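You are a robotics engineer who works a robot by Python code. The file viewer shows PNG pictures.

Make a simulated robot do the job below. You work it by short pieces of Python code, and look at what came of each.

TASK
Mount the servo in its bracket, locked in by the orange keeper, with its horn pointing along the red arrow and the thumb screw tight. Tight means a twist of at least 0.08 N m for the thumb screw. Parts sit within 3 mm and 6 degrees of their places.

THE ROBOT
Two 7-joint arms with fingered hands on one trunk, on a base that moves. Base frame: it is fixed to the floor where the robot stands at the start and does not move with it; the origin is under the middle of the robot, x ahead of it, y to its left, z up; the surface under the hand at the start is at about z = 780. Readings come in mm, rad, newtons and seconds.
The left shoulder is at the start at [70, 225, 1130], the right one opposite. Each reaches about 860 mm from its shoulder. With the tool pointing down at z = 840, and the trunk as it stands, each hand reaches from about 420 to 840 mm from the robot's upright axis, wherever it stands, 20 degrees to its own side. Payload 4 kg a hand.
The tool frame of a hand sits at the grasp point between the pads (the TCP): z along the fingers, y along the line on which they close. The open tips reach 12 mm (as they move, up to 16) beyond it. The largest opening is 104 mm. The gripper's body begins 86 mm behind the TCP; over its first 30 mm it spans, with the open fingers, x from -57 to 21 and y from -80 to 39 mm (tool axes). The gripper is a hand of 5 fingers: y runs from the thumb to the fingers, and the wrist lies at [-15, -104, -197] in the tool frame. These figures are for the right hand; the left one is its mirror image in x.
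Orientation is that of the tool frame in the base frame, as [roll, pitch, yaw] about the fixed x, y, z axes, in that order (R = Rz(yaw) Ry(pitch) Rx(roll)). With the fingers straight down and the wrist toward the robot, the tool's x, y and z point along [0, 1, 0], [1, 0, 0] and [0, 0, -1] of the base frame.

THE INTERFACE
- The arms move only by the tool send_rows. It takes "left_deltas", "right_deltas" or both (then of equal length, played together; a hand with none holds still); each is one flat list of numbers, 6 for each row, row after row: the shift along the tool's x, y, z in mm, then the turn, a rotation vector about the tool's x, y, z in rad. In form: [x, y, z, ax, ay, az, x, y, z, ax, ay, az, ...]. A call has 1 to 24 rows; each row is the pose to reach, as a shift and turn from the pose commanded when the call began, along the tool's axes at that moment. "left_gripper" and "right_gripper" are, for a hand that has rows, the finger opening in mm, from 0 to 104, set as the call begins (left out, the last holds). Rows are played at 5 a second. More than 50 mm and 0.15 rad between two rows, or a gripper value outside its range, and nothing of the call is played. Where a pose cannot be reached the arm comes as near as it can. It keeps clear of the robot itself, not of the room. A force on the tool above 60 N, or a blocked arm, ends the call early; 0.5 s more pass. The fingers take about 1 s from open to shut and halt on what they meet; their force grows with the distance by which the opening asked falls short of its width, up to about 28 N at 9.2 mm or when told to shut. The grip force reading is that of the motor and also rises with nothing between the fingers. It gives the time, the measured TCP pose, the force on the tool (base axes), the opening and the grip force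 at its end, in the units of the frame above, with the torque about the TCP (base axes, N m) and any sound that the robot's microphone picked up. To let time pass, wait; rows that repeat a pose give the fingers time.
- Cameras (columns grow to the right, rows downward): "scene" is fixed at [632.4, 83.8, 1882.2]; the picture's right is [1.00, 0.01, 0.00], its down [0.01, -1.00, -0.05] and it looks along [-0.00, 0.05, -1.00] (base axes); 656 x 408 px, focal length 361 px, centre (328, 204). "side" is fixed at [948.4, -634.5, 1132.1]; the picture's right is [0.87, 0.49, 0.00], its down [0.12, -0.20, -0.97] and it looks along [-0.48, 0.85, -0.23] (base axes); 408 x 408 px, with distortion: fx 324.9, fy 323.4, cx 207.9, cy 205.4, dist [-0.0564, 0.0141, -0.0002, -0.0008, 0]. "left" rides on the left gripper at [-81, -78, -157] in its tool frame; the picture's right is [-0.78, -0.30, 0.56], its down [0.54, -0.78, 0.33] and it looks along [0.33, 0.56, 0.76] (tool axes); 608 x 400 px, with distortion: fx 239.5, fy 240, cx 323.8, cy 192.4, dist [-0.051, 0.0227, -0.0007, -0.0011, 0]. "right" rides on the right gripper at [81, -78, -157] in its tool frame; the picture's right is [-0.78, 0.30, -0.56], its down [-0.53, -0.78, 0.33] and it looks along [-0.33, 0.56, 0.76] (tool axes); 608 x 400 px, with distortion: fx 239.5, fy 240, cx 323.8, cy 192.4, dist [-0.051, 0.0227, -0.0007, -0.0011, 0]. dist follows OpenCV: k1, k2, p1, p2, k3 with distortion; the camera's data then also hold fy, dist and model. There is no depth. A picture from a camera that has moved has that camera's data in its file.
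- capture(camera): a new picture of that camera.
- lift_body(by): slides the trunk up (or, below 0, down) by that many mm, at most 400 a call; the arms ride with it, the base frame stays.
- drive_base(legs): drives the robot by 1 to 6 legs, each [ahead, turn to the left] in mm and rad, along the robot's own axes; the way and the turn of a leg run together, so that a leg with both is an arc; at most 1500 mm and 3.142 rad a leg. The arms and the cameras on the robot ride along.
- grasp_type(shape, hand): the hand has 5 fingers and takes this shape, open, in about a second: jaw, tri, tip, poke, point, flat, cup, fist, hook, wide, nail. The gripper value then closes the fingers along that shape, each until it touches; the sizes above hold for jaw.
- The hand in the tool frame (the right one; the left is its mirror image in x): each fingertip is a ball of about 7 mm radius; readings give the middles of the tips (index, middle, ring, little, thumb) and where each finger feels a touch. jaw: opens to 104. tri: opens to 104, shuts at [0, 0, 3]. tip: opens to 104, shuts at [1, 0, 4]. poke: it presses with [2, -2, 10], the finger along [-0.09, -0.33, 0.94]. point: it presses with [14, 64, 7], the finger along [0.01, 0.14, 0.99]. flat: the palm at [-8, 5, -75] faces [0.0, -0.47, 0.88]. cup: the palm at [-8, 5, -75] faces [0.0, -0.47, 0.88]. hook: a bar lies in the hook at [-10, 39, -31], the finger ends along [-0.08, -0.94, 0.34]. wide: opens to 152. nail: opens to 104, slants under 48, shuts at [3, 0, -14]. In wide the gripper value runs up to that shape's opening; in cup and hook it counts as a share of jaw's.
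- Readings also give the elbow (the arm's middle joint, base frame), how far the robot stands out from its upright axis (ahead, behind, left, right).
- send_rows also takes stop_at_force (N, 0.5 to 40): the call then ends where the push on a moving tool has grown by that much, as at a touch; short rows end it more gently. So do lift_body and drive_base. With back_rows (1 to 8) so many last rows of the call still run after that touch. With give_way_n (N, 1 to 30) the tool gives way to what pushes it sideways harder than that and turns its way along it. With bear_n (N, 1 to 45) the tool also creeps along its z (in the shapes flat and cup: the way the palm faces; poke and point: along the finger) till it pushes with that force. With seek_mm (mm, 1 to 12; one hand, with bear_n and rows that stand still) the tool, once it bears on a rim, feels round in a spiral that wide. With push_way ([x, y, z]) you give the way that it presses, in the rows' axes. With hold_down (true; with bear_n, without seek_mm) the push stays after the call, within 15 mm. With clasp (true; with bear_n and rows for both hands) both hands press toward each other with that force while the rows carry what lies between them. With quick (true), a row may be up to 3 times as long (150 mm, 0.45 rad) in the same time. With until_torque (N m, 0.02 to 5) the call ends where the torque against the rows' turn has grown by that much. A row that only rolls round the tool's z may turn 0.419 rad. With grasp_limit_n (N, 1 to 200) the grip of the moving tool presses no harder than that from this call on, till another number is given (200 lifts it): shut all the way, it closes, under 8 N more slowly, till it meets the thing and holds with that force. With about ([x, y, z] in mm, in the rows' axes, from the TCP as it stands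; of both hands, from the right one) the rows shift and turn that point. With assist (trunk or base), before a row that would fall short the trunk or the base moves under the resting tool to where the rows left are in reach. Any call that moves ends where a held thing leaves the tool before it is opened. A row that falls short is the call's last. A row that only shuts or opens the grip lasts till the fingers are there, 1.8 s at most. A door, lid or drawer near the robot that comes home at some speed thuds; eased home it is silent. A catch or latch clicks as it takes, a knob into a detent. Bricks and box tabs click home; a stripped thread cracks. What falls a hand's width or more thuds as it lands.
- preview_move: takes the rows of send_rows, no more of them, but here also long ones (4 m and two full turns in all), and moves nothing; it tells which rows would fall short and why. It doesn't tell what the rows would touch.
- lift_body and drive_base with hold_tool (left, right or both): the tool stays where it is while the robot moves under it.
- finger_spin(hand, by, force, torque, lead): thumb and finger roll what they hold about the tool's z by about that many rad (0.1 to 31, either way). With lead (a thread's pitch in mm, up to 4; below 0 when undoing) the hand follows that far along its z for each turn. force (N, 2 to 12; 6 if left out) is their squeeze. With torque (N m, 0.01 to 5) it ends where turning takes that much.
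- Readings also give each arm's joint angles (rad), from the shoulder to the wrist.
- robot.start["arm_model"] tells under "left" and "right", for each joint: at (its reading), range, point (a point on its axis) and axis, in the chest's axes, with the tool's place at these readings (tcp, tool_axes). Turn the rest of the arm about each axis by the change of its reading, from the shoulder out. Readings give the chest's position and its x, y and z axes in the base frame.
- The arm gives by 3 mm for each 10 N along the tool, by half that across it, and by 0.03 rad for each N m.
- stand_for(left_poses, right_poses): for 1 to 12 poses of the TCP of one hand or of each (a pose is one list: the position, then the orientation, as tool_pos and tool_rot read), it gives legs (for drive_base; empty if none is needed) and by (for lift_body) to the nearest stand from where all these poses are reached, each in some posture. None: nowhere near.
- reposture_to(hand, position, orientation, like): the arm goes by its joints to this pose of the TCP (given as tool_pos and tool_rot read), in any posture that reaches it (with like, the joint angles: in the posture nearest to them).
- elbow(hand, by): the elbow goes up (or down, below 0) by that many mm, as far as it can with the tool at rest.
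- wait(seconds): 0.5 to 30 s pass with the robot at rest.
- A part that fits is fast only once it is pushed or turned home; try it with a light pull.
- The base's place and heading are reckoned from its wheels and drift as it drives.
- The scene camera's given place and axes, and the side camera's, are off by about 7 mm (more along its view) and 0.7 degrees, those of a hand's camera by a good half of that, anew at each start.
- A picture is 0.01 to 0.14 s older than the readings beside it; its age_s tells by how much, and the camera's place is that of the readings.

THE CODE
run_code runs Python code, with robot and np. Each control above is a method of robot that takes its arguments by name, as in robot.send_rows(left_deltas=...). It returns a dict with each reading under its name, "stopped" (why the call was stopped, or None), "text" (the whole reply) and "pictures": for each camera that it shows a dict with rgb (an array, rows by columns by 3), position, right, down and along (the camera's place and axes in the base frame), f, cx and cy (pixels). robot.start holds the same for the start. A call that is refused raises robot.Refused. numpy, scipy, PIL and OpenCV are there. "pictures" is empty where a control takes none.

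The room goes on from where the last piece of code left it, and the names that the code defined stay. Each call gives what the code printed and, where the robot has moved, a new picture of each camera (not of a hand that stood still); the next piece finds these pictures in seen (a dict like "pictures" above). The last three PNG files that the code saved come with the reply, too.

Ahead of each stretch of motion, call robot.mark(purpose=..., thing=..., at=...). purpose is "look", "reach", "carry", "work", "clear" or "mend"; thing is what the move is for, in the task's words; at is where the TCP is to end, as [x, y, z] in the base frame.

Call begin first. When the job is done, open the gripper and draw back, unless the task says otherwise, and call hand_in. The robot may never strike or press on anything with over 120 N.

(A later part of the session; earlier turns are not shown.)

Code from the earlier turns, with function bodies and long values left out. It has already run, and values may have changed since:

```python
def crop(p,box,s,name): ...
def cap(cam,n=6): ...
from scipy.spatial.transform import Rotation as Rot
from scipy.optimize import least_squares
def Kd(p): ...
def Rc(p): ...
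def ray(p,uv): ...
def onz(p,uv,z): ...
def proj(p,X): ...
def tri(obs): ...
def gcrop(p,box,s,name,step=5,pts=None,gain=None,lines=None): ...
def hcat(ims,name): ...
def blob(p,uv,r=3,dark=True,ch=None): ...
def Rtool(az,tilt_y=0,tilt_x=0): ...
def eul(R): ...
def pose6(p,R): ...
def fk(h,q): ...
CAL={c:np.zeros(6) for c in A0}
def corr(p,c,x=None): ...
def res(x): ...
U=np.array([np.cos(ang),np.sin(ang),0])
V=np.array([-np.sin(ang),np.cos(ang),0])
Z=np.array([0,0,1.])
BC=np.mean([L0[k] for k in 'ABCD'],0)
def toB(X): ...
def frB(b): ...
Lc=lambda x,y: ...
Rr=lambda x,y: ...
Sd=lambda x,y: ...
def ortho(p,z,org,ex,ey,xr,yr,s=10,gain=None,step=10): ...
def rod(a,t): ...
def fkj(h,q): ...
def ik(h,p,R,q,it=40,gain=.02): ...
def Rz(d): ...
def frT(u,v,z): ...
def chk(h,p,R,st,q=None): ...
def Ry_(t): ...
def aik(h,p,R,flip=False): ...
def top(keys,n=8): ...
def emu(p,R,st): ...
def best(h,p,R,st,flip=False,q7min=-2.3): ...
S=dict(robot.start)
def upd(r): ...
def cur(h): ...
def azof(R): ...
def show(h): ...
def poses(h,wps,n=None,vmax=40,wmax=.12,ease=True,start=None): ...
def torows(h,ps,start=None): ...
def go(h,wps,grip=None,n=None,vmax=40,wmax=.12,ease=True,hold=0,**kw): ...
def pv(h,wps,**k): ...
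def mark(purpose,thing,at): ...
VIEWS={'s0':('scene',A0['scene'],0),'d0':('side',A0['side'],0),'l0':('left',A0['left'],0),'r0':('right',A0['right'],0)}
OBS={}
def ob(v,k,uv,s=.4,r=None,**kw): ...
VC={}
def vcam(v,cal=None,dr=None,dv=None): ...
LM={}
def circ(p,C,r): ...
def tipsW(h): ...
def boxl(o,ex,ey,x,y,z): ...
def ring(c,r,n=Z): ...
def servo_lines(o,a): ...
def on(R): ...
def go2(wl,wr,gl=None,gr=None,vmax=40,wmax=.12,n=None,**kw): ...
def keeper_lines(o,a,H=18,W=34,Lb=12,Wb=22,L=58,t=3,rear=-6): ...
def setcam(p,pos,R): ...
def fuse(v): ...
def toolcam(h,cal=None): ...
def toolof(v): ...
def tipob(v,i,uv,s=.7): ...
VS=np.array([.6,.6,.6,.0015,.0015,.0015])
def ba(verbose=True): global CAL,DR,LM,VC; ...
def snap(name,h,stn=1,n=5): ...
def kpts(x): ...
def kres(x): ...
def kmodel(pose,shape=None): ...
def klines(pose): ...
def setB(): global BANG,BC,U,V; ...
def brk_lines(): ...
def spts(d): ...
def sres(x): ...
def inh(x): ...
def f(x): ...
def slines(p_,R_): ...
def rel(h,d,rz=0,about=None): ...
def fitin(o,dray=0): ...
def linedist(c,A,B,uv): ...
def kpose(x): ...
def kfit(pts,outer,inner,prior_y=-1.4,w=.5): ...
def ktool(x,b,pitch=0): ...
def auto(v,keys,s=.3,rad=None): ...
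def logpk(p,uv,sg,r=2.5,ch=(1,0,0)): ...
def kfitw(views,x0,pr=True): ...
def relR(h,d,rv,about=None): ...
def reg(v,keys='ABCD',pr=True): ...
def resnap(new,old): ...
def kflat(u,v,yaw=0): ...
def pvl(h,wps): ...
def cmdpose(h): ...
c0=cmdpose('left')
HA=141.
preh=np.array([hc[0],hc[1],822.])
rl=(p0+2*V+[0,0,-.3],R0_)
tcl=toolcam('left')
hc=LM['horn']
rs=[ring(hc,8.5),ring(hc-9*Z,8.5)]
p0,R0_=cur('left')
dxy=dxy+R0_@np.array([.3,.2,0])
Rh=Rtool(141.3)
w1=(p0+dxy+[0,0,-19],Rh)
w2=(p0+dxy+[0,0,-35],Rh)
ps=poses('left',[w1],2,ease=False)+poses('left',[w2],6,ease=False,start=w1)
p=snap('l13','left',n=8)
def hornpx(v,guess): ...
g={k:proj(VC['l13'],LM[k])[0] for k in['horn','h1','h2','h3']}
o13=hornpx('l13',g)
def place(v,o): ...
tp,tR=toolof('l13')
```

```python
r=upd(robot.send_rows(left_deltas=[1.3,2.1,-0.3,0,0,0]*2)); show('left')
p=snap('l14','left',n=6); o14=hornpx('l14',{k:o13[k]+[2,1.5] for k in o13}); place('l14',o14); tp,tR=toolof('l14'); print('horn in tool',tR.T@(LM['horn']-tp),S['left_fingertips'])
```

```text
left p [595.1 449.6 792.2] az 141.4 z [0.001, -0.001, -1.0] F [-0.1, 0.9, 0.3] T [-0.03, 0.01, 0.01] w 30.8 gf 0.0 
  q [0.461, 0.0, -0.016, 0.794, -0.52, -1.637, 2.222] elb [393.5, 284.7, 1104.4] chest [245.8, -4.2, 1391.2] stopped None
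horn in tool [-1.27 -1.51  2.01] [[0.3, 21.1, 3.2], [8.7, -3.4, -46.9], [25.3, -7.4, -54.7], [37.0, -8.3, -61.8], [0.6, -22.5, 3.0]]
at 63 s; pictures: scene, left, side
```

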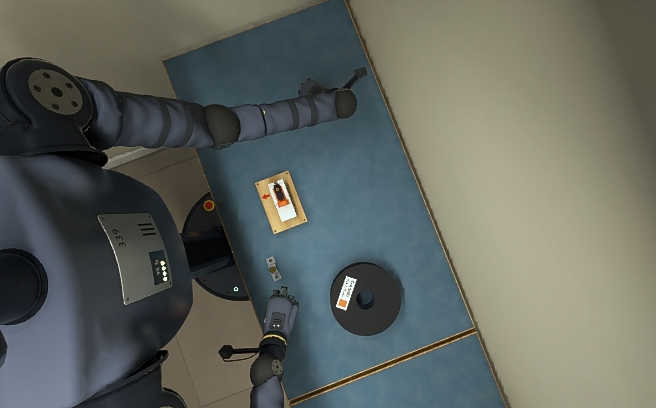

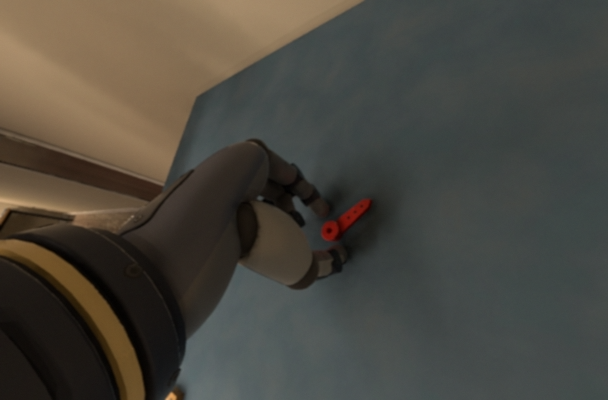

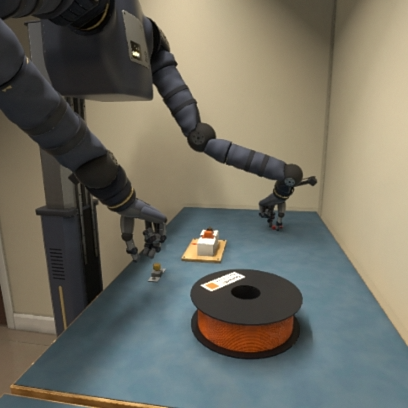

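```python
r=upd(robot.send_rows(left_deltas=[0,0,0,0,0,0],left_gripper=0,grasp_limit_n=8,bear_n=3)); show('left'); print(S['left_fingertips'],S.get('left_touch'))
p=snap('l15','left',n=6); o15=hornpx('l15',o14); print({k:o15[k]-o14[k] for k in o14})
gcrop(VC['l15'],(300,185,390,270),12,'a.png',gain=.7,pts=list(o15.values()))
```

```text
left p [595.2 449.9 792.6] az 141.4 z [0.002, -0.0, -1.0] F [-0.3, 0.2, 1.7] T [0.01, 0.02, -0.01] w 10.9 gf 8.3 
  q [0.461, 0.0, -0.016, 0.792, -0.522, -1.635, 2.222] elb [394.4, 285.0, 1107.3] chest [245.4, -4.5, 1391.3] stopped None
[[-1.0, 11.2, 4.1], [9.2, -3.2, -50.6], [25.4, -7.0, -60.7], [35.8, -7.9, -66.2], [-0.5, -15.1, 3.4]] [[-1.0, 8.6, 5.4], None, None, None, [0.5, -9.1, 2.7]]
{'horn': array([0.12, 0.53]), 'h1': array([1.3, 2.1]), 'h2': array([1.3, 2.1]), 'h3': array([1. , 1.6])}
at 64 s; pictures: scene, left, side, a.png
```

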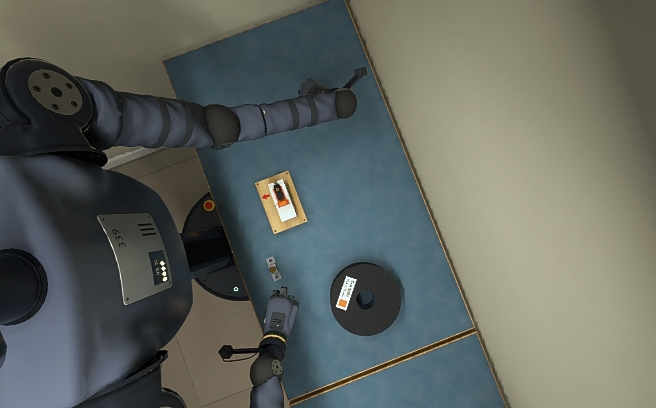

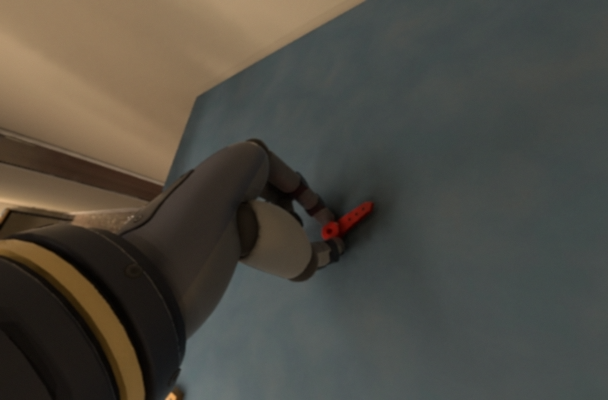

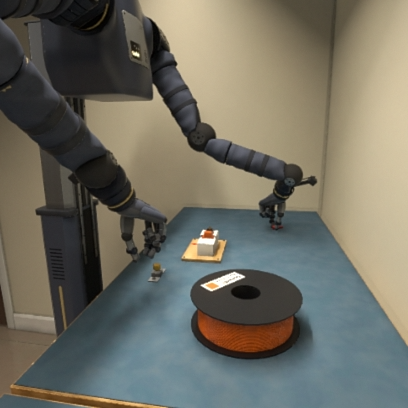

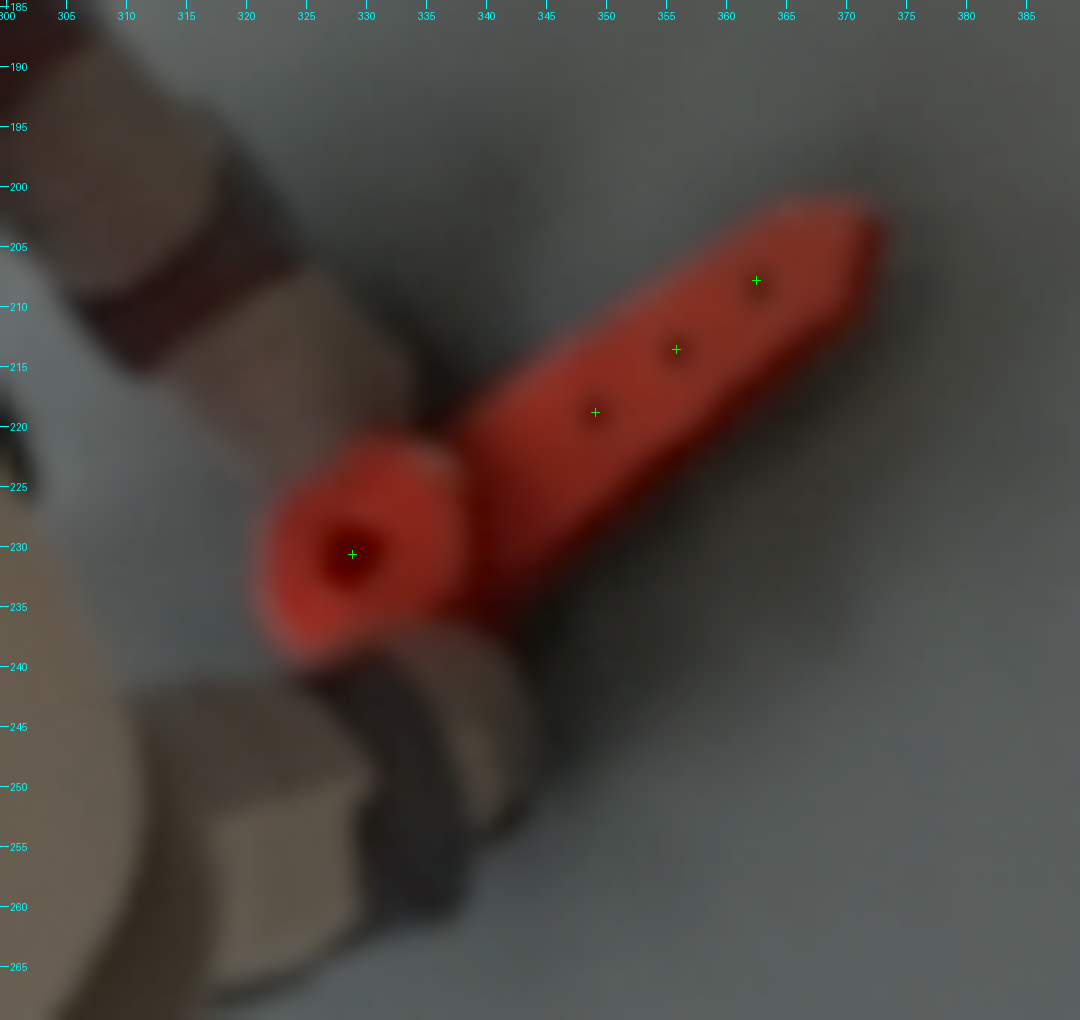

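```python
mark('carry','horn',LM['sh2']+[0,0,5])
p0,R0_=cur('left')
r=go('left',[(p0+[0,0,30],R0_)],n=4,ease=False); print(S['left_fingertips'],S.get('left_touch'))
p=snap('l16','left',n=6); o16=hornpx('l16',o15); print({k:o16[k]-o15[k] for k in o14})
gcrop(VC['l16'],(300,185,390,270),12,'a.png',gain=.7,pts=list(o16.values()))
```

```text
left p [597.3 451.1 821.6] az 141.4 z [0.002, -0.0, -1.0] F [0.0, 0.7, 0.3] T [0.01, -0.04, 0.01] w 10.8 gf 8.0 
  q [0.419, 0.002, -0.016, 0.956, -0.527, -1.74, 2.159] elb [382.8, 278.9, 1099.9] chest [245.6, -4.3, 1391.3] stopped None
[[-1.0, 11.2, 4.1], [7.4, -2.2, -58.4], [25.1, -5.2, -65.7], [36.6, -6.4, -70.1], [-0.5, -15.1, 3.4]] [[-1.0, 6.2, 4.5], None, None, None, [-0.2, -9.1, 2.9]]
{'horn': array([ 0.03, -0.14]), 'h1': array([0.5, 0.5]), 'h2': array([ 0.2, -0.1]), 'h3': array([ 0.1, -0.1])}
at 65 s; pictures: scene, left, side, a.png
```

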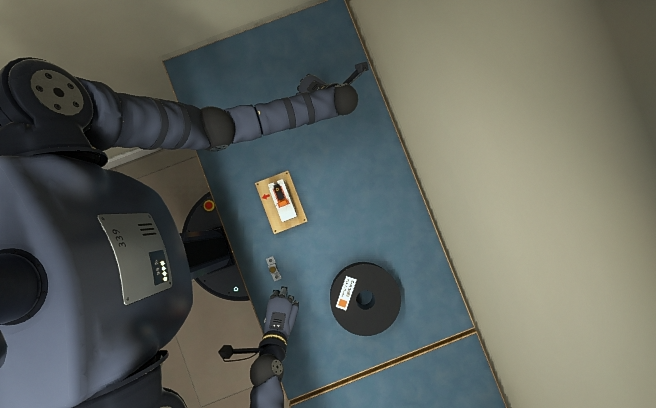

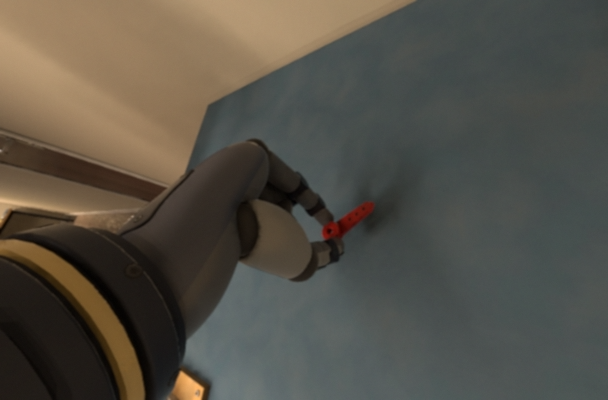

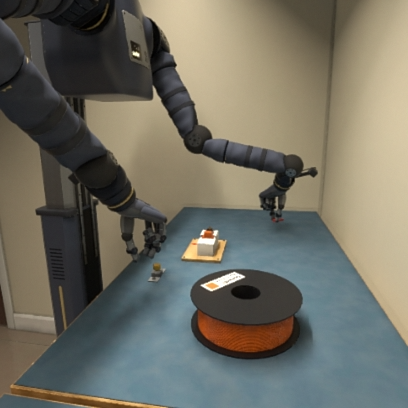

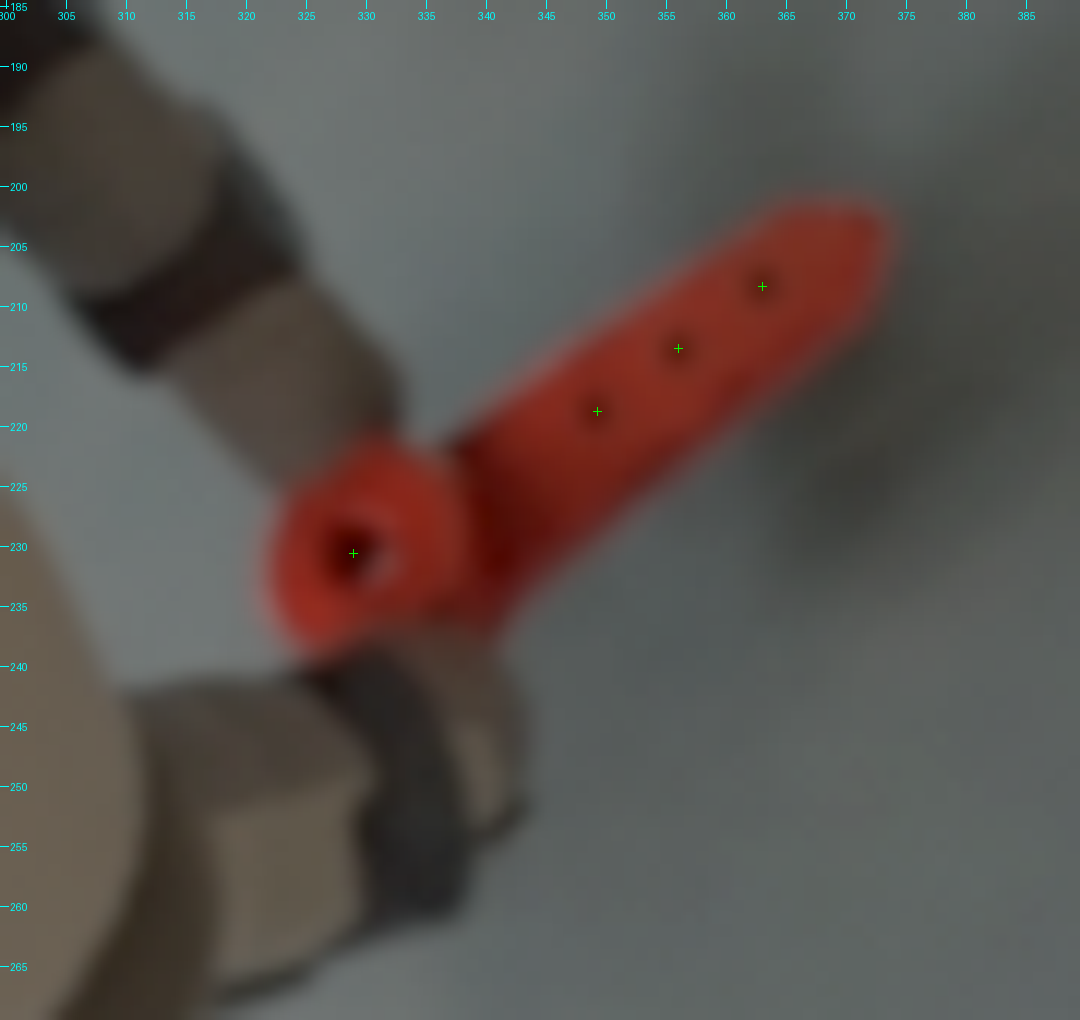

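```python
def arrowdir(v):
    im=np.array(ortho(VC[v],788.6,BC,U,V,(-56,-18),(16,48),10,step=None)).astype(float); w=np.clip((im[...,0]-1.0*im[...,1])/(im[...,0]+1)-.55,0,.15)/.15
    xs=np.arange(-56,-18,.1)[:w.shape[1]]; ys=np.arange(48,16,-.1)[:w.shape[0]]; s=w.sum(0); m=s>20; yc=(w*ys[:,None]).sum(0)[m]/s[m]
    k=np.polyfit(xs[m],yc,1,w=np.sqrt(s[m])); return round(np.degrees(np.arctan(k[0])),2),round(yc.mean(),2),xs[m].min().round(1),xs[m].max().round(1)
for v in ['r0','r6','r10','l6','l10','l0']: print(v,arrowdir(v))
def hornin(o,zt=3.0):
    P_={k:onz(tcl,o[k],zt+(0 if k=='horn' else 4.2)) for k in o}; d=(P_['h1']+P_['h2']+P_['h3'])/3-P_['horn']
    print('hub',P_['horn'],'r',[round(np.linalg.norm((P_[k]-P_['horn'])[:2]),2) for k in['h1','h2','h3']],'ang',[round(np.degrees(np.arctan2(*(P_[k]-P_['horn'])[1::-1])),1) for k in['h1','h2','h3']]); return P_['horn'],np.degrees(np.arctan2(d[1],d[0]))
hin,hang=hornin(o16); hornin(o15); hornin(o14)
# arm azimuth in the room = tool x azimuth (az+90) minus its angle in the tool frame
AZH=(BANG+180)-90+hang; AZH=(AZH+180)%360-180; print(hang,AZH)
Rp=Rtool(AZH); sh=LM['sh2']; pp=sh+[0,0,15.5]-Rp@hin
p0,R0_=cur('left')
wps=[(p0+[-5,-15,50],Rtool(125)),(p0*.6+pp*.4+[0,0,60],Rtool(45)),(pp+[5,25,28],Rtool(AZH+25)),(pp+[0,0,8],Rp),(pp,Rp)]
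ps=poses('left',wps,vmax=35,wmax=.135); print(len(ps),pp)
print(robot.preview_move(left_deltas=torows('left',wps))['text'])
```

```text
r0 (np.float64(-0.97), np.float64(31.98), np.float64(-47.0), np.float64(-25.9))
r6 (np.float64(-0.24), np.float64(31.81), np.float64(-47.6), np.float64(-25.4))
r10 (np.float64(-0.01), np.float64(32.03), np.float64(-47.7), np.float64(-25.3))
l6 (np.float64(0.05), np.float64(32.3), np.float64(-47.2), np.float64(-25.3))
l10 (np.float64(-0.07), np.float64(31.99), np.float64(-47.3), np.float64(-24.7))
l0 (np.float64(0.23), np.float64(31.75), np.float64(-47.4), np.float64(-25.4))
hub [-0.66 -1.16  3.  ] r [np.float64(32.61), np.float64(25.59), np.float64(18.58)] ang [np.float64(174.6), np.float64(174.6), np.float64(174.9)]
hub [-0.59 -1.25  3.  ] r [np.float64(32.56), np.float64(25.49), np.float64(18.54)] ang [np.float64(173.4), np.float64(174.3), np.float64(174.7)]
hub [-0.65 -0.79  3.  ] r [np.float64(32.51), np.float64(25.38), np.float64(18.38)] ang [np.float64(170.3), np.float64(170.4), np.float64(170.8)]
174.69628595703955 -74.22624553443347
30 [489.52 172.05 862.22]
left hand would fall short: row 3 (row 3: the arm would meet the robot's body; short by 108.0 mm and 3.246 rad; another posture of the arm reaches the last pose; with assist the robot looks for a place from which the rows are in reach)
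left fingertips at the last pose, as now bent (base frame): [[492.0, 160.0, 858.0], [497.0, 175.0, 921.0], [513.0, 183.0, 927.0], [524.0, 187.0, 932.0], [486.0, 185.0, 859.0]]
at 65 s; pictures: scene, side
```

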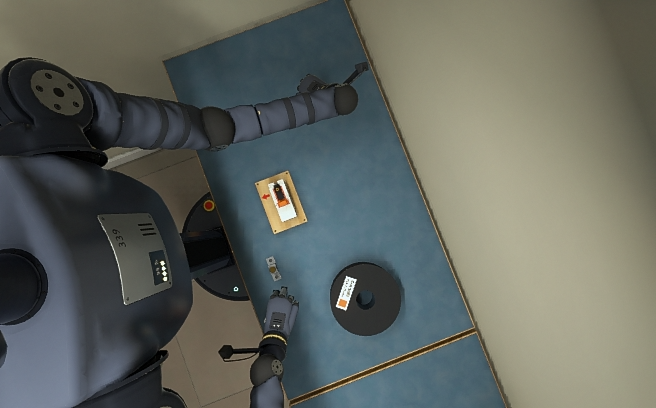

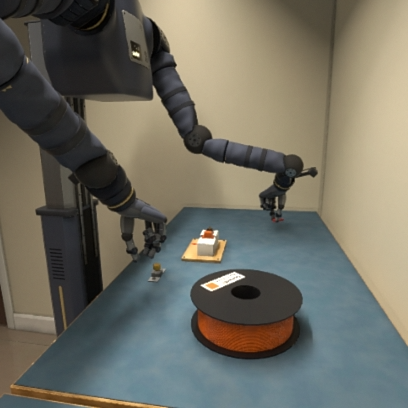

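```python
def torows(h,ps,start=None):
    p0,R0=cur(h) if start is None else start; out=[]; prev=np.zeros(3)
    for p,R in ps:
        rv=Rot.from_matrix(R0.T@R).as_rotvec(); n=np.linalg.norm(rv)
        if n>1e-6:
            alt=rv*(1-2*np.pi/n)
            if np.linalg.norm(alt-prev)<np.linalg.norm(rv-prev): rv=alt
        prev=rv; out+=[float(v) for v in np.r_[R0.T@(p-p0),rv]]
    return out
pe=pp+[2,10,20]; N=24; w=np.ones(N); w[0]=.8; w[-1]=.7; sa_=np.cumsum(w)/w.sum(); a0=azof(R0_); a1=a0-np.degrees(.147*w.sum())
ps=[]
for i,t in enumerate(sa_):
    tt=(i+1)/N; e=tt*tt*(3-2*tt); p=p0+(pe-p0)*e; p[2]=p0[2]+(pe[2]-p0[2])*(1-(1-tt)**3)+20*np.sin(np.pi*tt)
    ps.append((p,Rtool(a0+(a1-a0)*t)))
print(a1,np.array([q[0] for q in ps[::3]]))
print(robot.preview_move(left_deltas=torows('left',ps))['text'])
```

```text
-56.50009080769047 [[596.76 449.74 831.48]
 [589.46 431.17 857.14]
 [575.55 395.79 876.54]
 [557.51 349.9  889.51]
 [537.81 299.8  896.21]
 [518.95 251.81 897.3 ]
 [503.38 212.22 893.85]
 [493.6  187.35 887.36]]
every row is in reach
left fingertips at the last pose, as now bent (base frame): [[497.0, 171.0, 878.0], [497.0, 187.0, 941.0], [510.0, 199.0, 947.0], [519.0, 206.0, 952.0], [483.0, 194.0, 879.0]]
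at 65 s; pictures: scene, side
```

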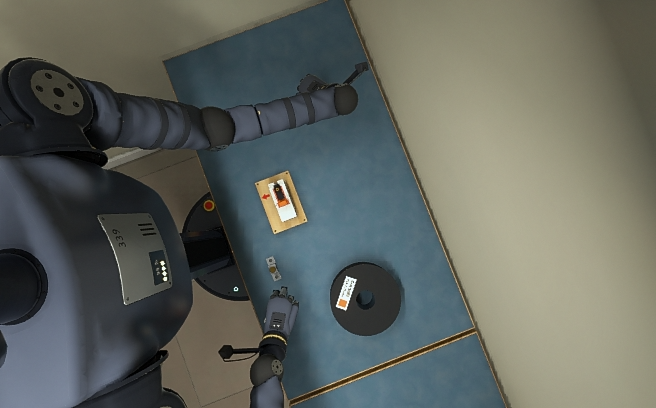

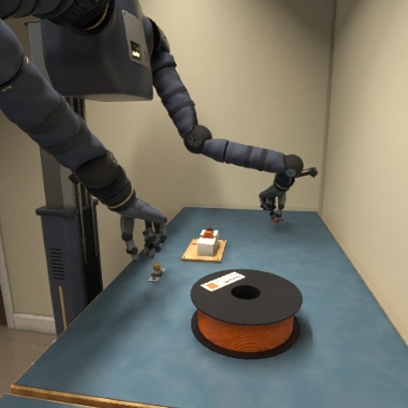

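```python
r=upd(robot.send_rows(left_deltas=torows('left',ps))); show('left')
if S['stopped'] is None: r=go('left',[(pp,Rp)],n=4)
print(S['left_fingertips'],S.get('left_touch'))
snap('l17','left',n=8); snap('r19','right',n=8); snap('d19','side',n=8)
gcrop(VC['l17'],(290,180,400,290),11,'a.png',gain=.8,pts=list(o16.values()))
hcat([gcrop(VC['r19'],(305,5,365,85),11,None,gain=.8),gcrop(VC['d19'],(188,205,222,245),20,None)],'b.png')
```

```text
left p [492.  180.2 882.5] az -56.5 z [-0.003, 0.003, -1.0] F [0.5, 0.2, 0.5] T [0.03, 0.01, 0.02] w 10.5 gf 8.3 
  q [0.408, 0.881, -1.342, 2.009, 0.733, -0.637, -0.195] elb [246.6, 490.1, 1187.4] chest [245.8, -4.3, 1391.6] stopped None
left p [489.2 173.1 861.4] az -74.0 z [-0.001, 0.0, -1.0] F [-0.1, -0.3, 0.1] T [0.0, -0.01, 0.02] w 10.5 gf 8.0 
  q [0.613, 0.824, -1.555, 1.88, 1.098, -0.593, -0.653] elb [293.2, 492.2, 1196.8] chest [245.4, -5.8, 1390.9] stopped None
[[-1.0, 11.2, 4.1], [7.4, -2.2, -58.4], [25.1, -5.2, -65.7], [36.6, -6.4, -70.1], [-0.5, -15.1, 3.4]] [[-0.4, 7.1, 4.0], None, None, None, [-1.7, -8.8, 3.5]]
at 72 s; pictures: scene, left, side, a.png, b.png
```

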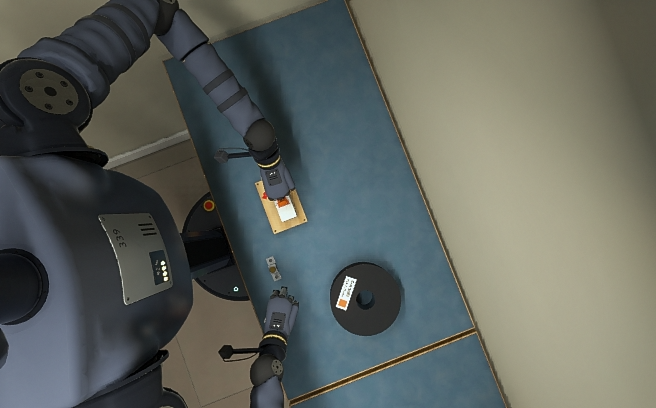

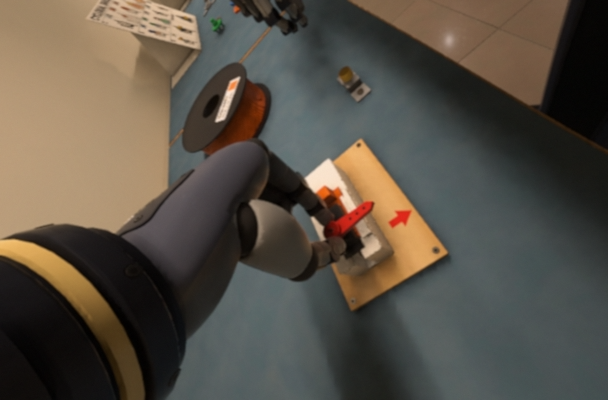

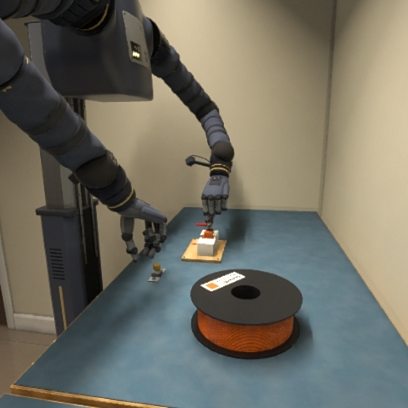

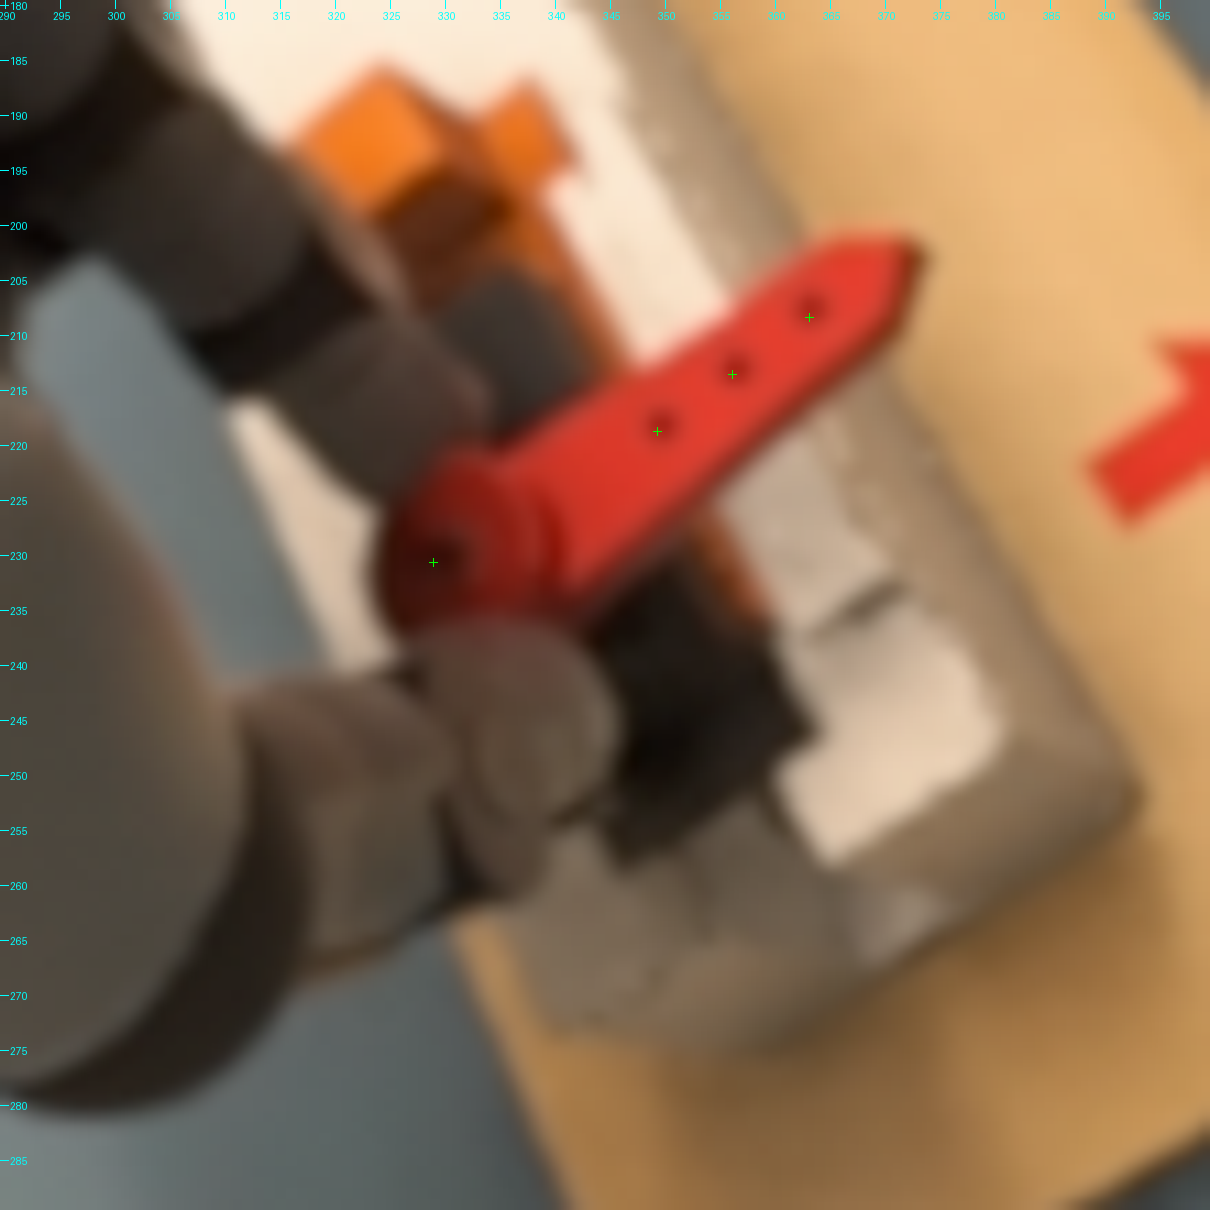

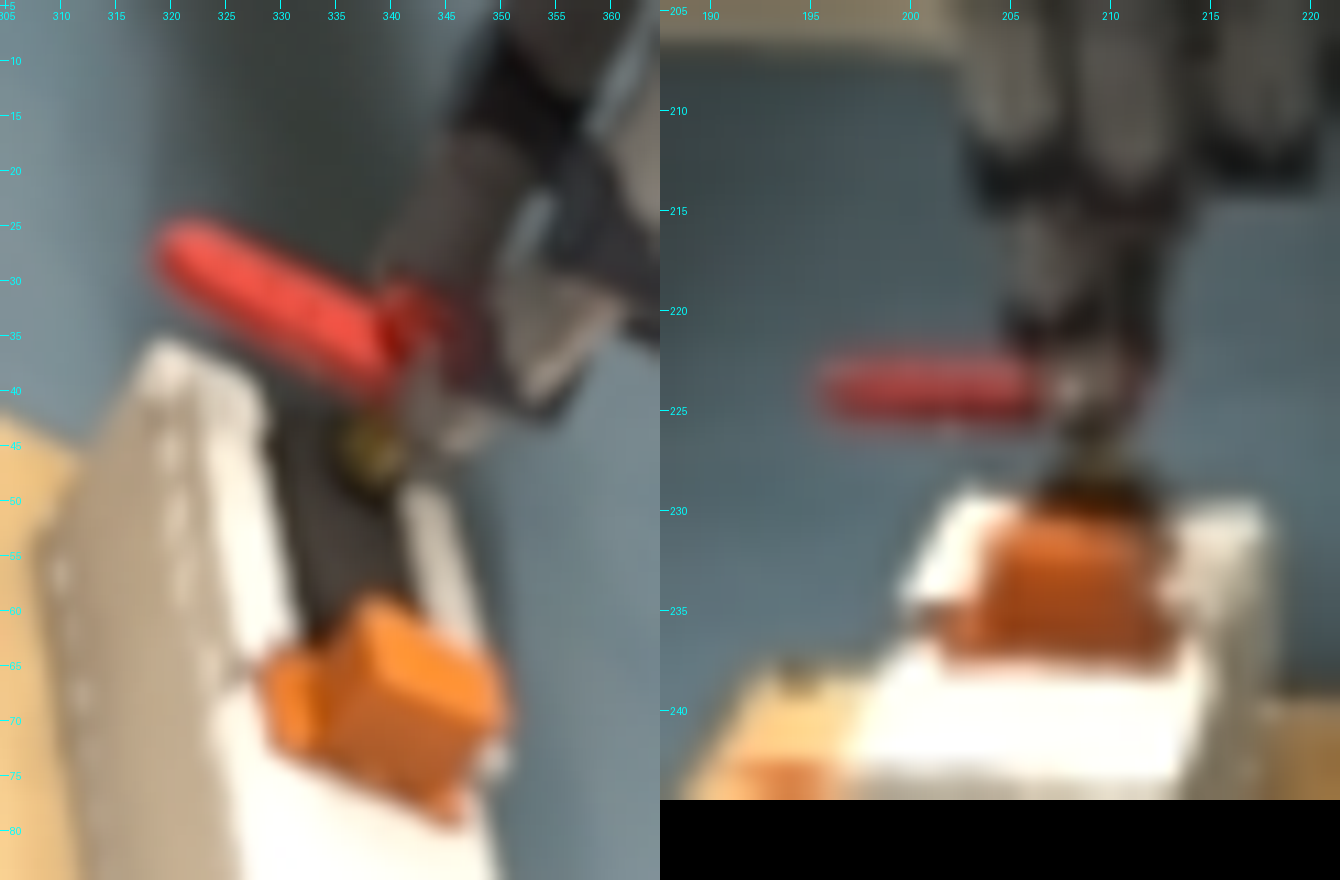

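```python
g=reg('l17','ABD'); 
for k in g: ob('l17',k,g[k],.3)
g=reg('r19','ACD')
o17=hornpx('l17',o16); print(o17)
tp,tR=toolof('l17'); hin,hang=hornin(o17)
HW={k:tp+tR@onz(tcl,o17[k],3+(0 if k=='horn' else 4.2)) for k in o17}; print({k:toB(v) for k,v in HW.items()},toB(LM['sh2']))
def horn_lines(c,R):
    # c: hub top centre, R: x along the arm, z up
    f=lambda x,y,z:c+R@np.array([x,y,z]); arm=[(6,5.6),(36,3.8),(40,0),(36,-3.8),(6,-5.6)]
    return [ring(c,8.3,R[:,2]),ring(f(0,0,-8.5),8.3,R[:,2]),[f(x,y,-4.2) for x,y in arm],[f(x,y,-8) for x,y in arm]]
ax=HW['h1']-HW['horn']; ax[2]=0; ax/=np.linalg.norm(ax); Rhn=np.array([ax,np.cross(Z,ax),Z]).T; print('dir',np.degrees(np.arctan2(ax[1],ax[0]))%360-BANG-180)
Lh=horn_lines(HW['horn'],Rhn)+[ring(LM['sh2'],3.6)]
hcat([gcrop(VC['r19'],(312,18,357,55),16,None,gain=.7,lines=[proj(VC['r19'],L) for L in Lh],pts=proj(VC['r19'],[HW[k] for k in['h1','h2','h3']])),gcrop(VC['d19'],(192,215,216,235),24,None,gain=.7,lines=[proj(VC['d19'],L) for L in Lh])],'a.png')
gcrop(VC['l17'],(312,192,382,250),16,'b.png',gain=.55,lines=[proj(VC['l17'],L) for L in Lh[:1]+Lh[2:3]],pts=list(o17.values()))
```

```text
l17 reg [ 0.37 -0.09 -0.18] [0.03 0.05 0.02] [-0.08  0.04  0.05  0.04  0.14 -0.14] tool B [  8.38  32.81 861.23] az -95.19
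r19 reg [-0.26  0.34 -0.03] [-0.04 -0.03 -0.  ] [ 0.01 -0.07  0.02  0.12 -0.09  0.04] tool B [ -92.97 -266.13  870.67] az 60.02
{'horn': array([326.65, 230.77]), 'h1': array([363.35, 207.55]), 'h2': array([356.45, 212.95]), 'h3': array([349.65, 218.25])}
hub [ 1.34 -0.2   3.  ] r [np.float64(35.06), np.float64(28.04), np.float64(21.0)] ang [np.float64(175.8), np.float64(176.5), np.float64(177.6)]
{'horn': array([  9.73,  32.89, 858.23]), 'h1': array([-25.33,  33.52, 854.09]), 'h2': array([-18.3 ,  33.73, 854.08]), 'h3': array([-11.25,  33.92, 854.07])} [  8.18  31.9  843.72]
dir -1.0362361174873627
at 72 s; pictures: a.png, b.png
```

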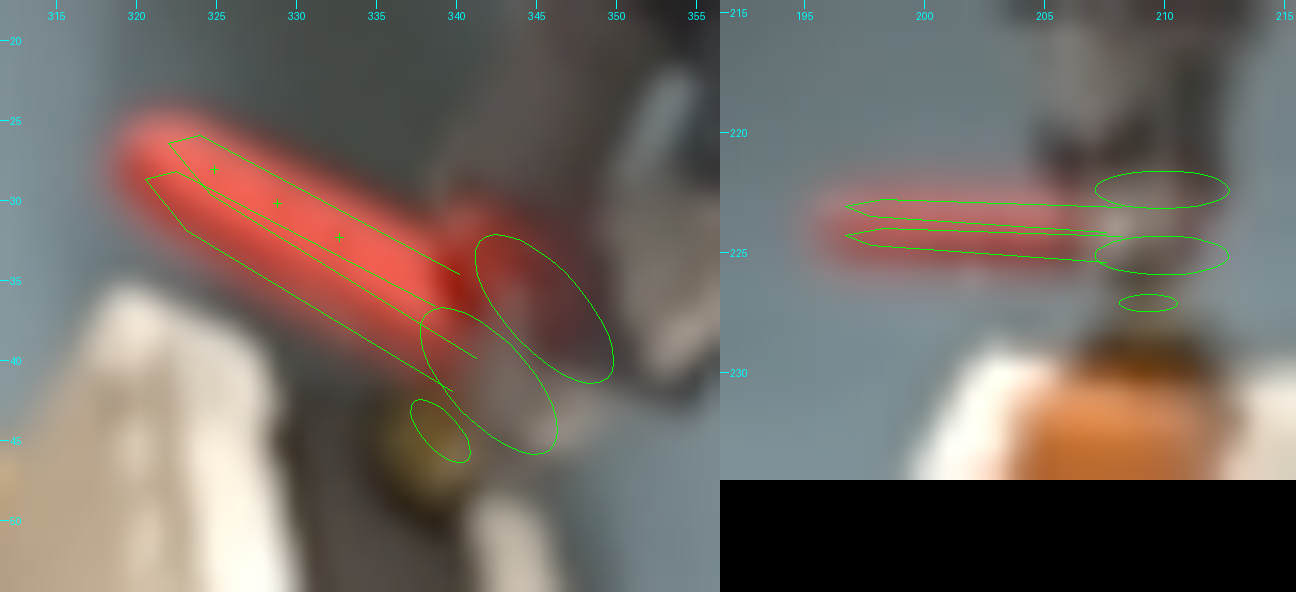

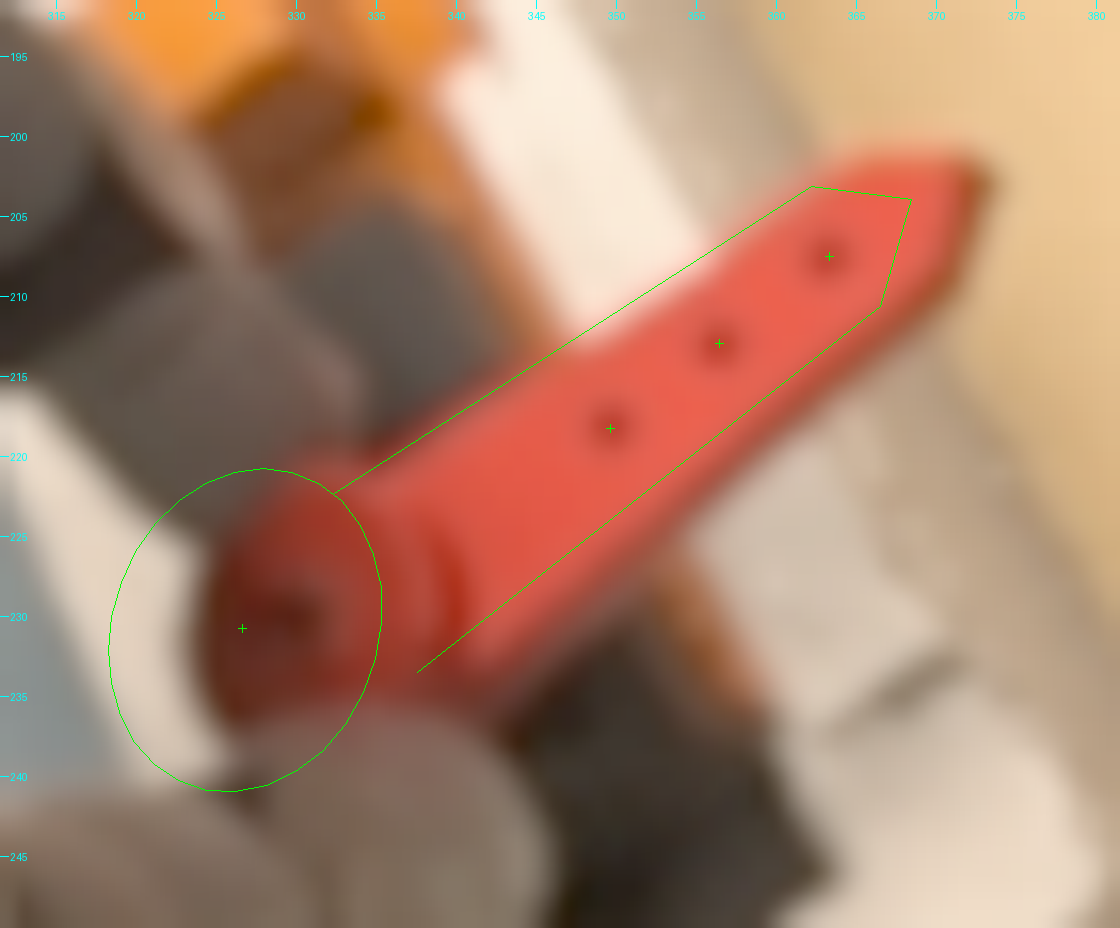

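```python
r=go('left',[relR('left',(1.0,-2.1,-2.8),(0,0,-.8))],n=2,ease=False,hold=1)
snap('l18','left',n=8); snap('r20','right',n=8); snap('d20','side',n=8); reg('l18','ABD'); reg('r20','ACD')
def hornW(v,o,hubpx=None,zt=3.0):
    tp,tR=toolof(v); W={k:tp+tR@onz(tcl,o[k],zt+(0 if k=='horn' else 4.2)) for k in o}
    if hubpx is not None: W['horn']=tp+tR@onz(tcl,hubpx,zt)
    ax=W['h1']+W['h2']-2*W['horn']; ax[2]=0; ax/=np.linalg.norm(ax); print({k:toB(q) for k,q in W.items()},'dir',np.degrees(np.arctan2(ax[1],ax[0]))%360-BANG-180)
    return W,np.array([ax,np.cross(Z,ax),Z]).T
o18=hornpx('l18',o17); print(o18)
HW,Rhn=hornW('l18',o18,(329.8,230.2)); Lh=horn_lines(HW['horn'],Rhn)+[ring(LM['sh2'],3.6)]
hcat([gcrop(VC['r20'],(312,18,357,55),16,None,gain=.7,lines=[proj(VC['r20'],L) for L in Lh],pts=proj(VC['r20'],[HW[k] for k in['h1','h2','h3']])),gcrop(VC['d20'],(192,215,216,235),24,None,gain=.7,lines=[proj(VC['d20'],L) for L in Lh])],'a.png')
hcat([gcrop(VC['l18'],(315,210,355,250),16,None,gain=.5,lines=[proj(VC['l18'],L) for L in Lh[:1]],pts=[(329.8,230.2)]),gcrop(VC['r20'],(312,18,357,55),16,None,gain=1)],'b.png')
```

```text
left p [491.8 172.  858.5] az -74.9 z [-0.001, -0.002, -1.0] F [0.5, 0.0, 0.7] T [0.02, -0.03, -0.03] w 10.5 gf 7.9 
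  q [0.62, 0.81, -1.562, 1.859, 1.121, -0.595, -0.681] elb [298.0, 491.7, 1193.7] chest [245.2, -5.7, 1390.9] stopped None
l18 reg [ 0.51  0.26 -0.37] [-0.01  0.06  0.02] [-0.04  0.02  0.03  0.1   0.14 -0.1 ] tool B [  9.88  30.73 858.8 ] az -96.01
r20 reg [-0.39  0.23 -0.05] [-0.04 -0.05  0.  ] [ 0.03 -0.02  0.04  0.17 -0.16 -0.08] tool B [ -93.11 -265.85  870.64] az 60.02
{'horn': array([327.59, 230.75]), 'h1': array([363.25, 207.55]), 'h2': array([356.45, 212.95]), 'h3': array([349.65, 218.15])}
{'horn': array([  8.52,  32.13, 855.8 ]), 'h1': array([-23.74,  31.86, 851.62]), 'h2': array([-16.78,  32.02, 851.62]), 'h3': array([ -9.77,  32.04, 851.61])} dir 0.3807379334012637
at 73 s; pictures: scene, left, side, a.png, b.png
```

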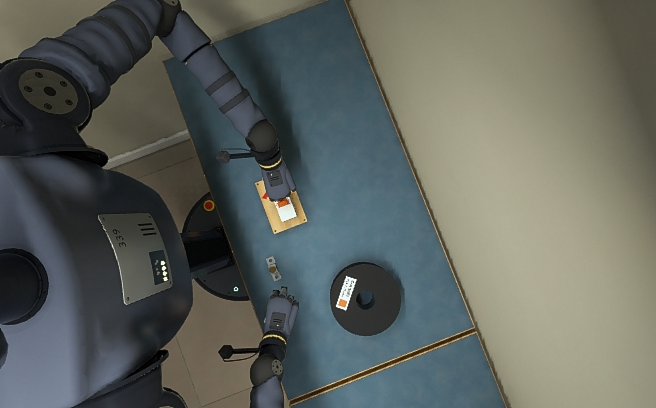

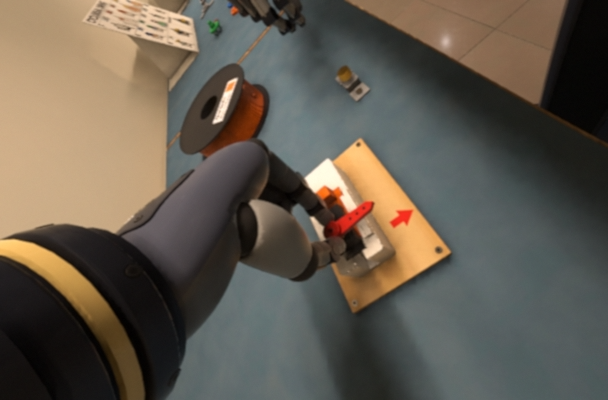

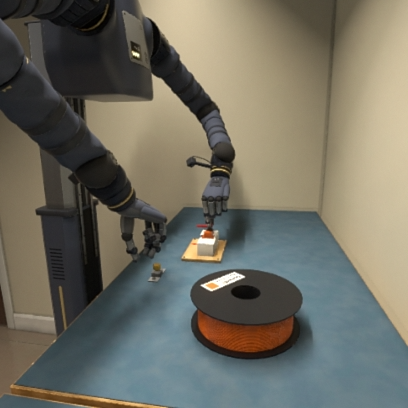

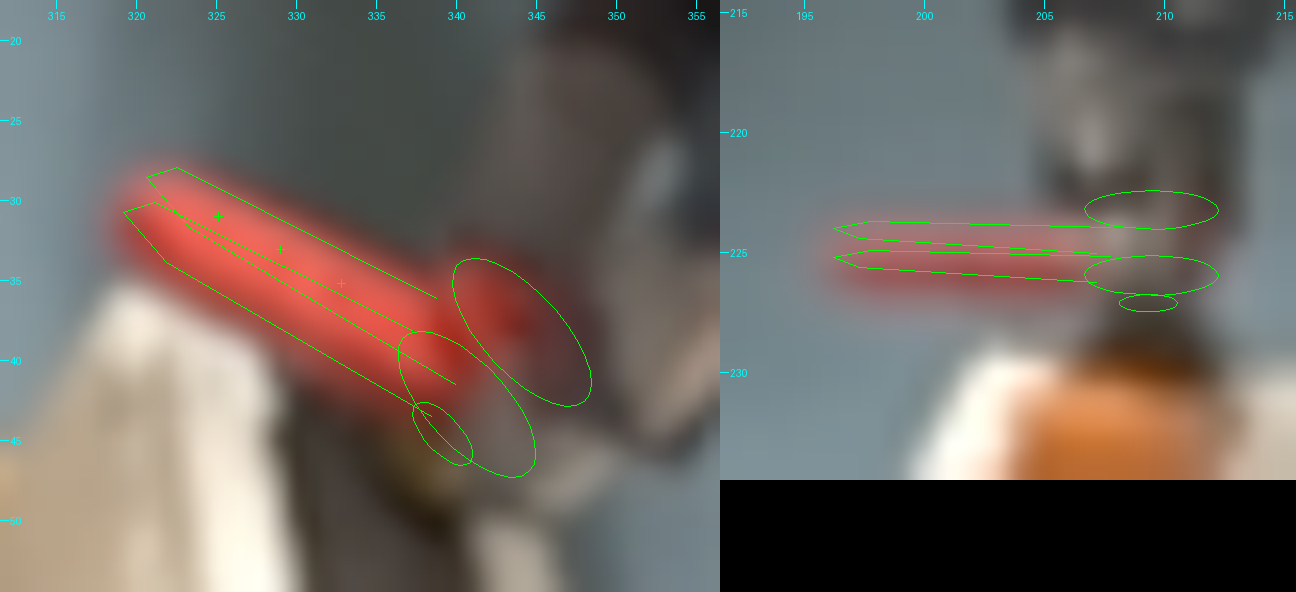

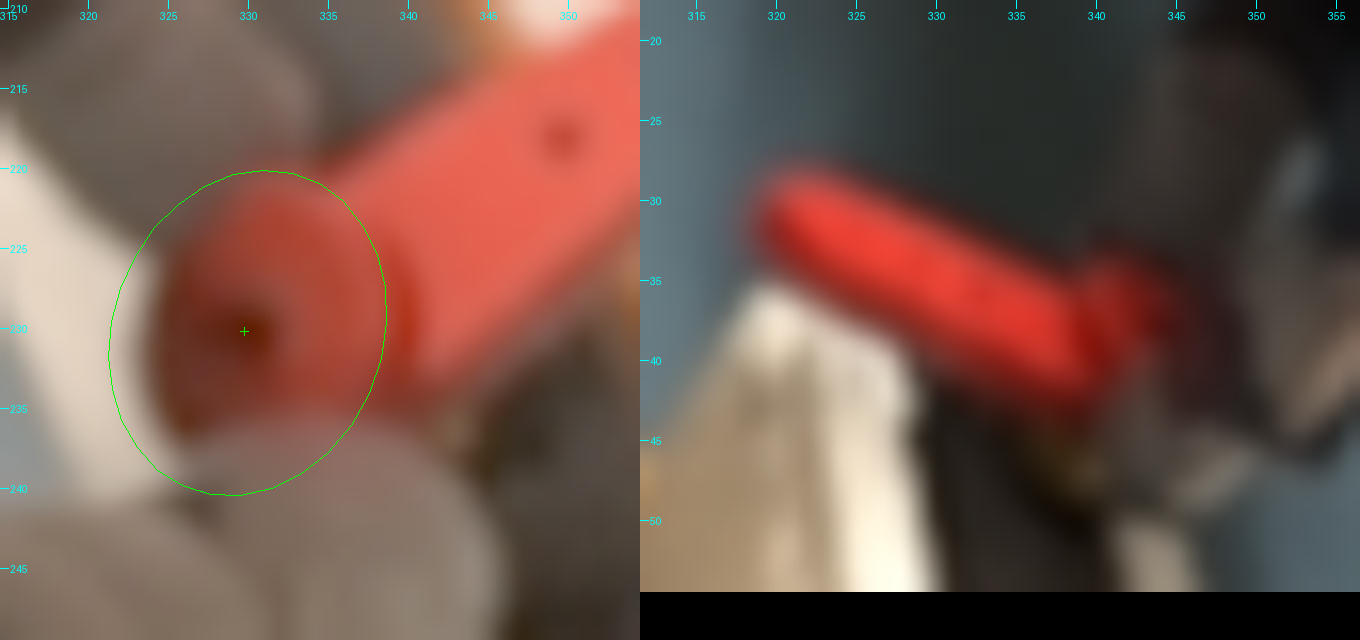

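```python
r=go('left',[relR('left',(-.5,0,-1),(0,0,0)),relR('left',(-.5,0,-11),(0,0,0))],n=9,ease=False,stop_at_force=4); print(r['text'][:420]); print(r['text'][-260:])
snap('l19','left',n=8); snap('r21','right',n=8); snap('d21','side',n=8); reg('l19','ABD'); reg('r21','ACD',pr=False)
o19=hornpx('l19',o18); print(o19)
HW,Rhn=hornW('l19',o19,(329.8,230.2)); Lh=horn_lines(HW['horn'],Rhn)+[ring(LM['sh2'],3.6)]
hcat([gcrop(VC['r21'],(312,22,357,59),16,None,gain=.7,lines=[proj(VC['r21'],L) for L in Lh]),gcrop(VC['d21'],(192,215,216,235),24,None,gain=.7,lines=[proj(VC['d21'],L) for L in Lh])],'a.png')
gcrop(VC['l19'],(312,192,382,260),14,'b.png',gain=.55,pts=list(o18.values())[1:]+[(329.8,230.2)])
```

```text
left p [491.7 170.9 850.7] az -74.9 z [-0.001, -0.002, -1.0] F [0.2, 0.5, 2.3] T [0.04, 0.04, 0.01] w 10.4 gf 7.9 
  q [0.611, 0.801, -1.566, 1.84, 1.122, -0.583, -0.693] elb [302.7, 487.2, 1189.9] chest [245.2, -5.8, 1390.9] stopped stopped in row 9 (left hand): the force on the tool changed by as much as was asked; the commanded pose now lies on the row's line, as far along as the tool got
time_s: 75.0
left_tool_pos: [491.7, 170.9, 850.7]
left_tool_rot: [3.14, 0.001, 0.263]
left_contact_force: [0.2, 0.5, 2.3]
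left_torque: [0.04, 0.04, 0.01]
left_gripper_width: 10.4
left_gripper_force: 7.9
left_shape: tip
left_fingertips: [[-1.0, 11.2, 4.1], [7.4, -2.2, -58.4], [25.1, -5.2, -65.7], [36.6, -6.4, -70.1], [-0.5, -15.1, 3.4]]
left_touch: [[-1.0, 5.1, 3.9], -, -, -, [-1.0, -8.7, 2.8]]
left_joint angles: [0.6
8, 1390.9]
chest axes: [[0.9464, 0.3229, 0.0], [-0.3229, 0.9464, 0.0], [0.0, 0.0, 1.0]]
heard: snap
stopped in row 9 (left hand): the force on the tool changed by as much as was asked; the commanded pose now lies on the row's line, as far along as the tool got
l19 reg [ 0.58  0.23 -0.55] [-0.02  0.08  0.03] [-0.01 -0.07 -0.08  0.19  0.24 -0.09] tool B [  9.56  30.28 852.19] az -96.05
{'horn': array([326.76, 233.89]), 'h1': array([362.95, 207.45]), 'h2': array([356.05, 212.85]), 'h3': array([349.25, 218.25])}
{'horn': array([  8.19,  31.69, 849.19]), 'h1': array([-23.9 ,  31.21, 845.03]), 'h2': array([-16.86,  31.31, 845.02]), 'h3': array([ -9.76,  31.46, 845.01])} dir 0.8547203923086215
at 75 s; pictures: scene, left, side, a.png, b.png
```

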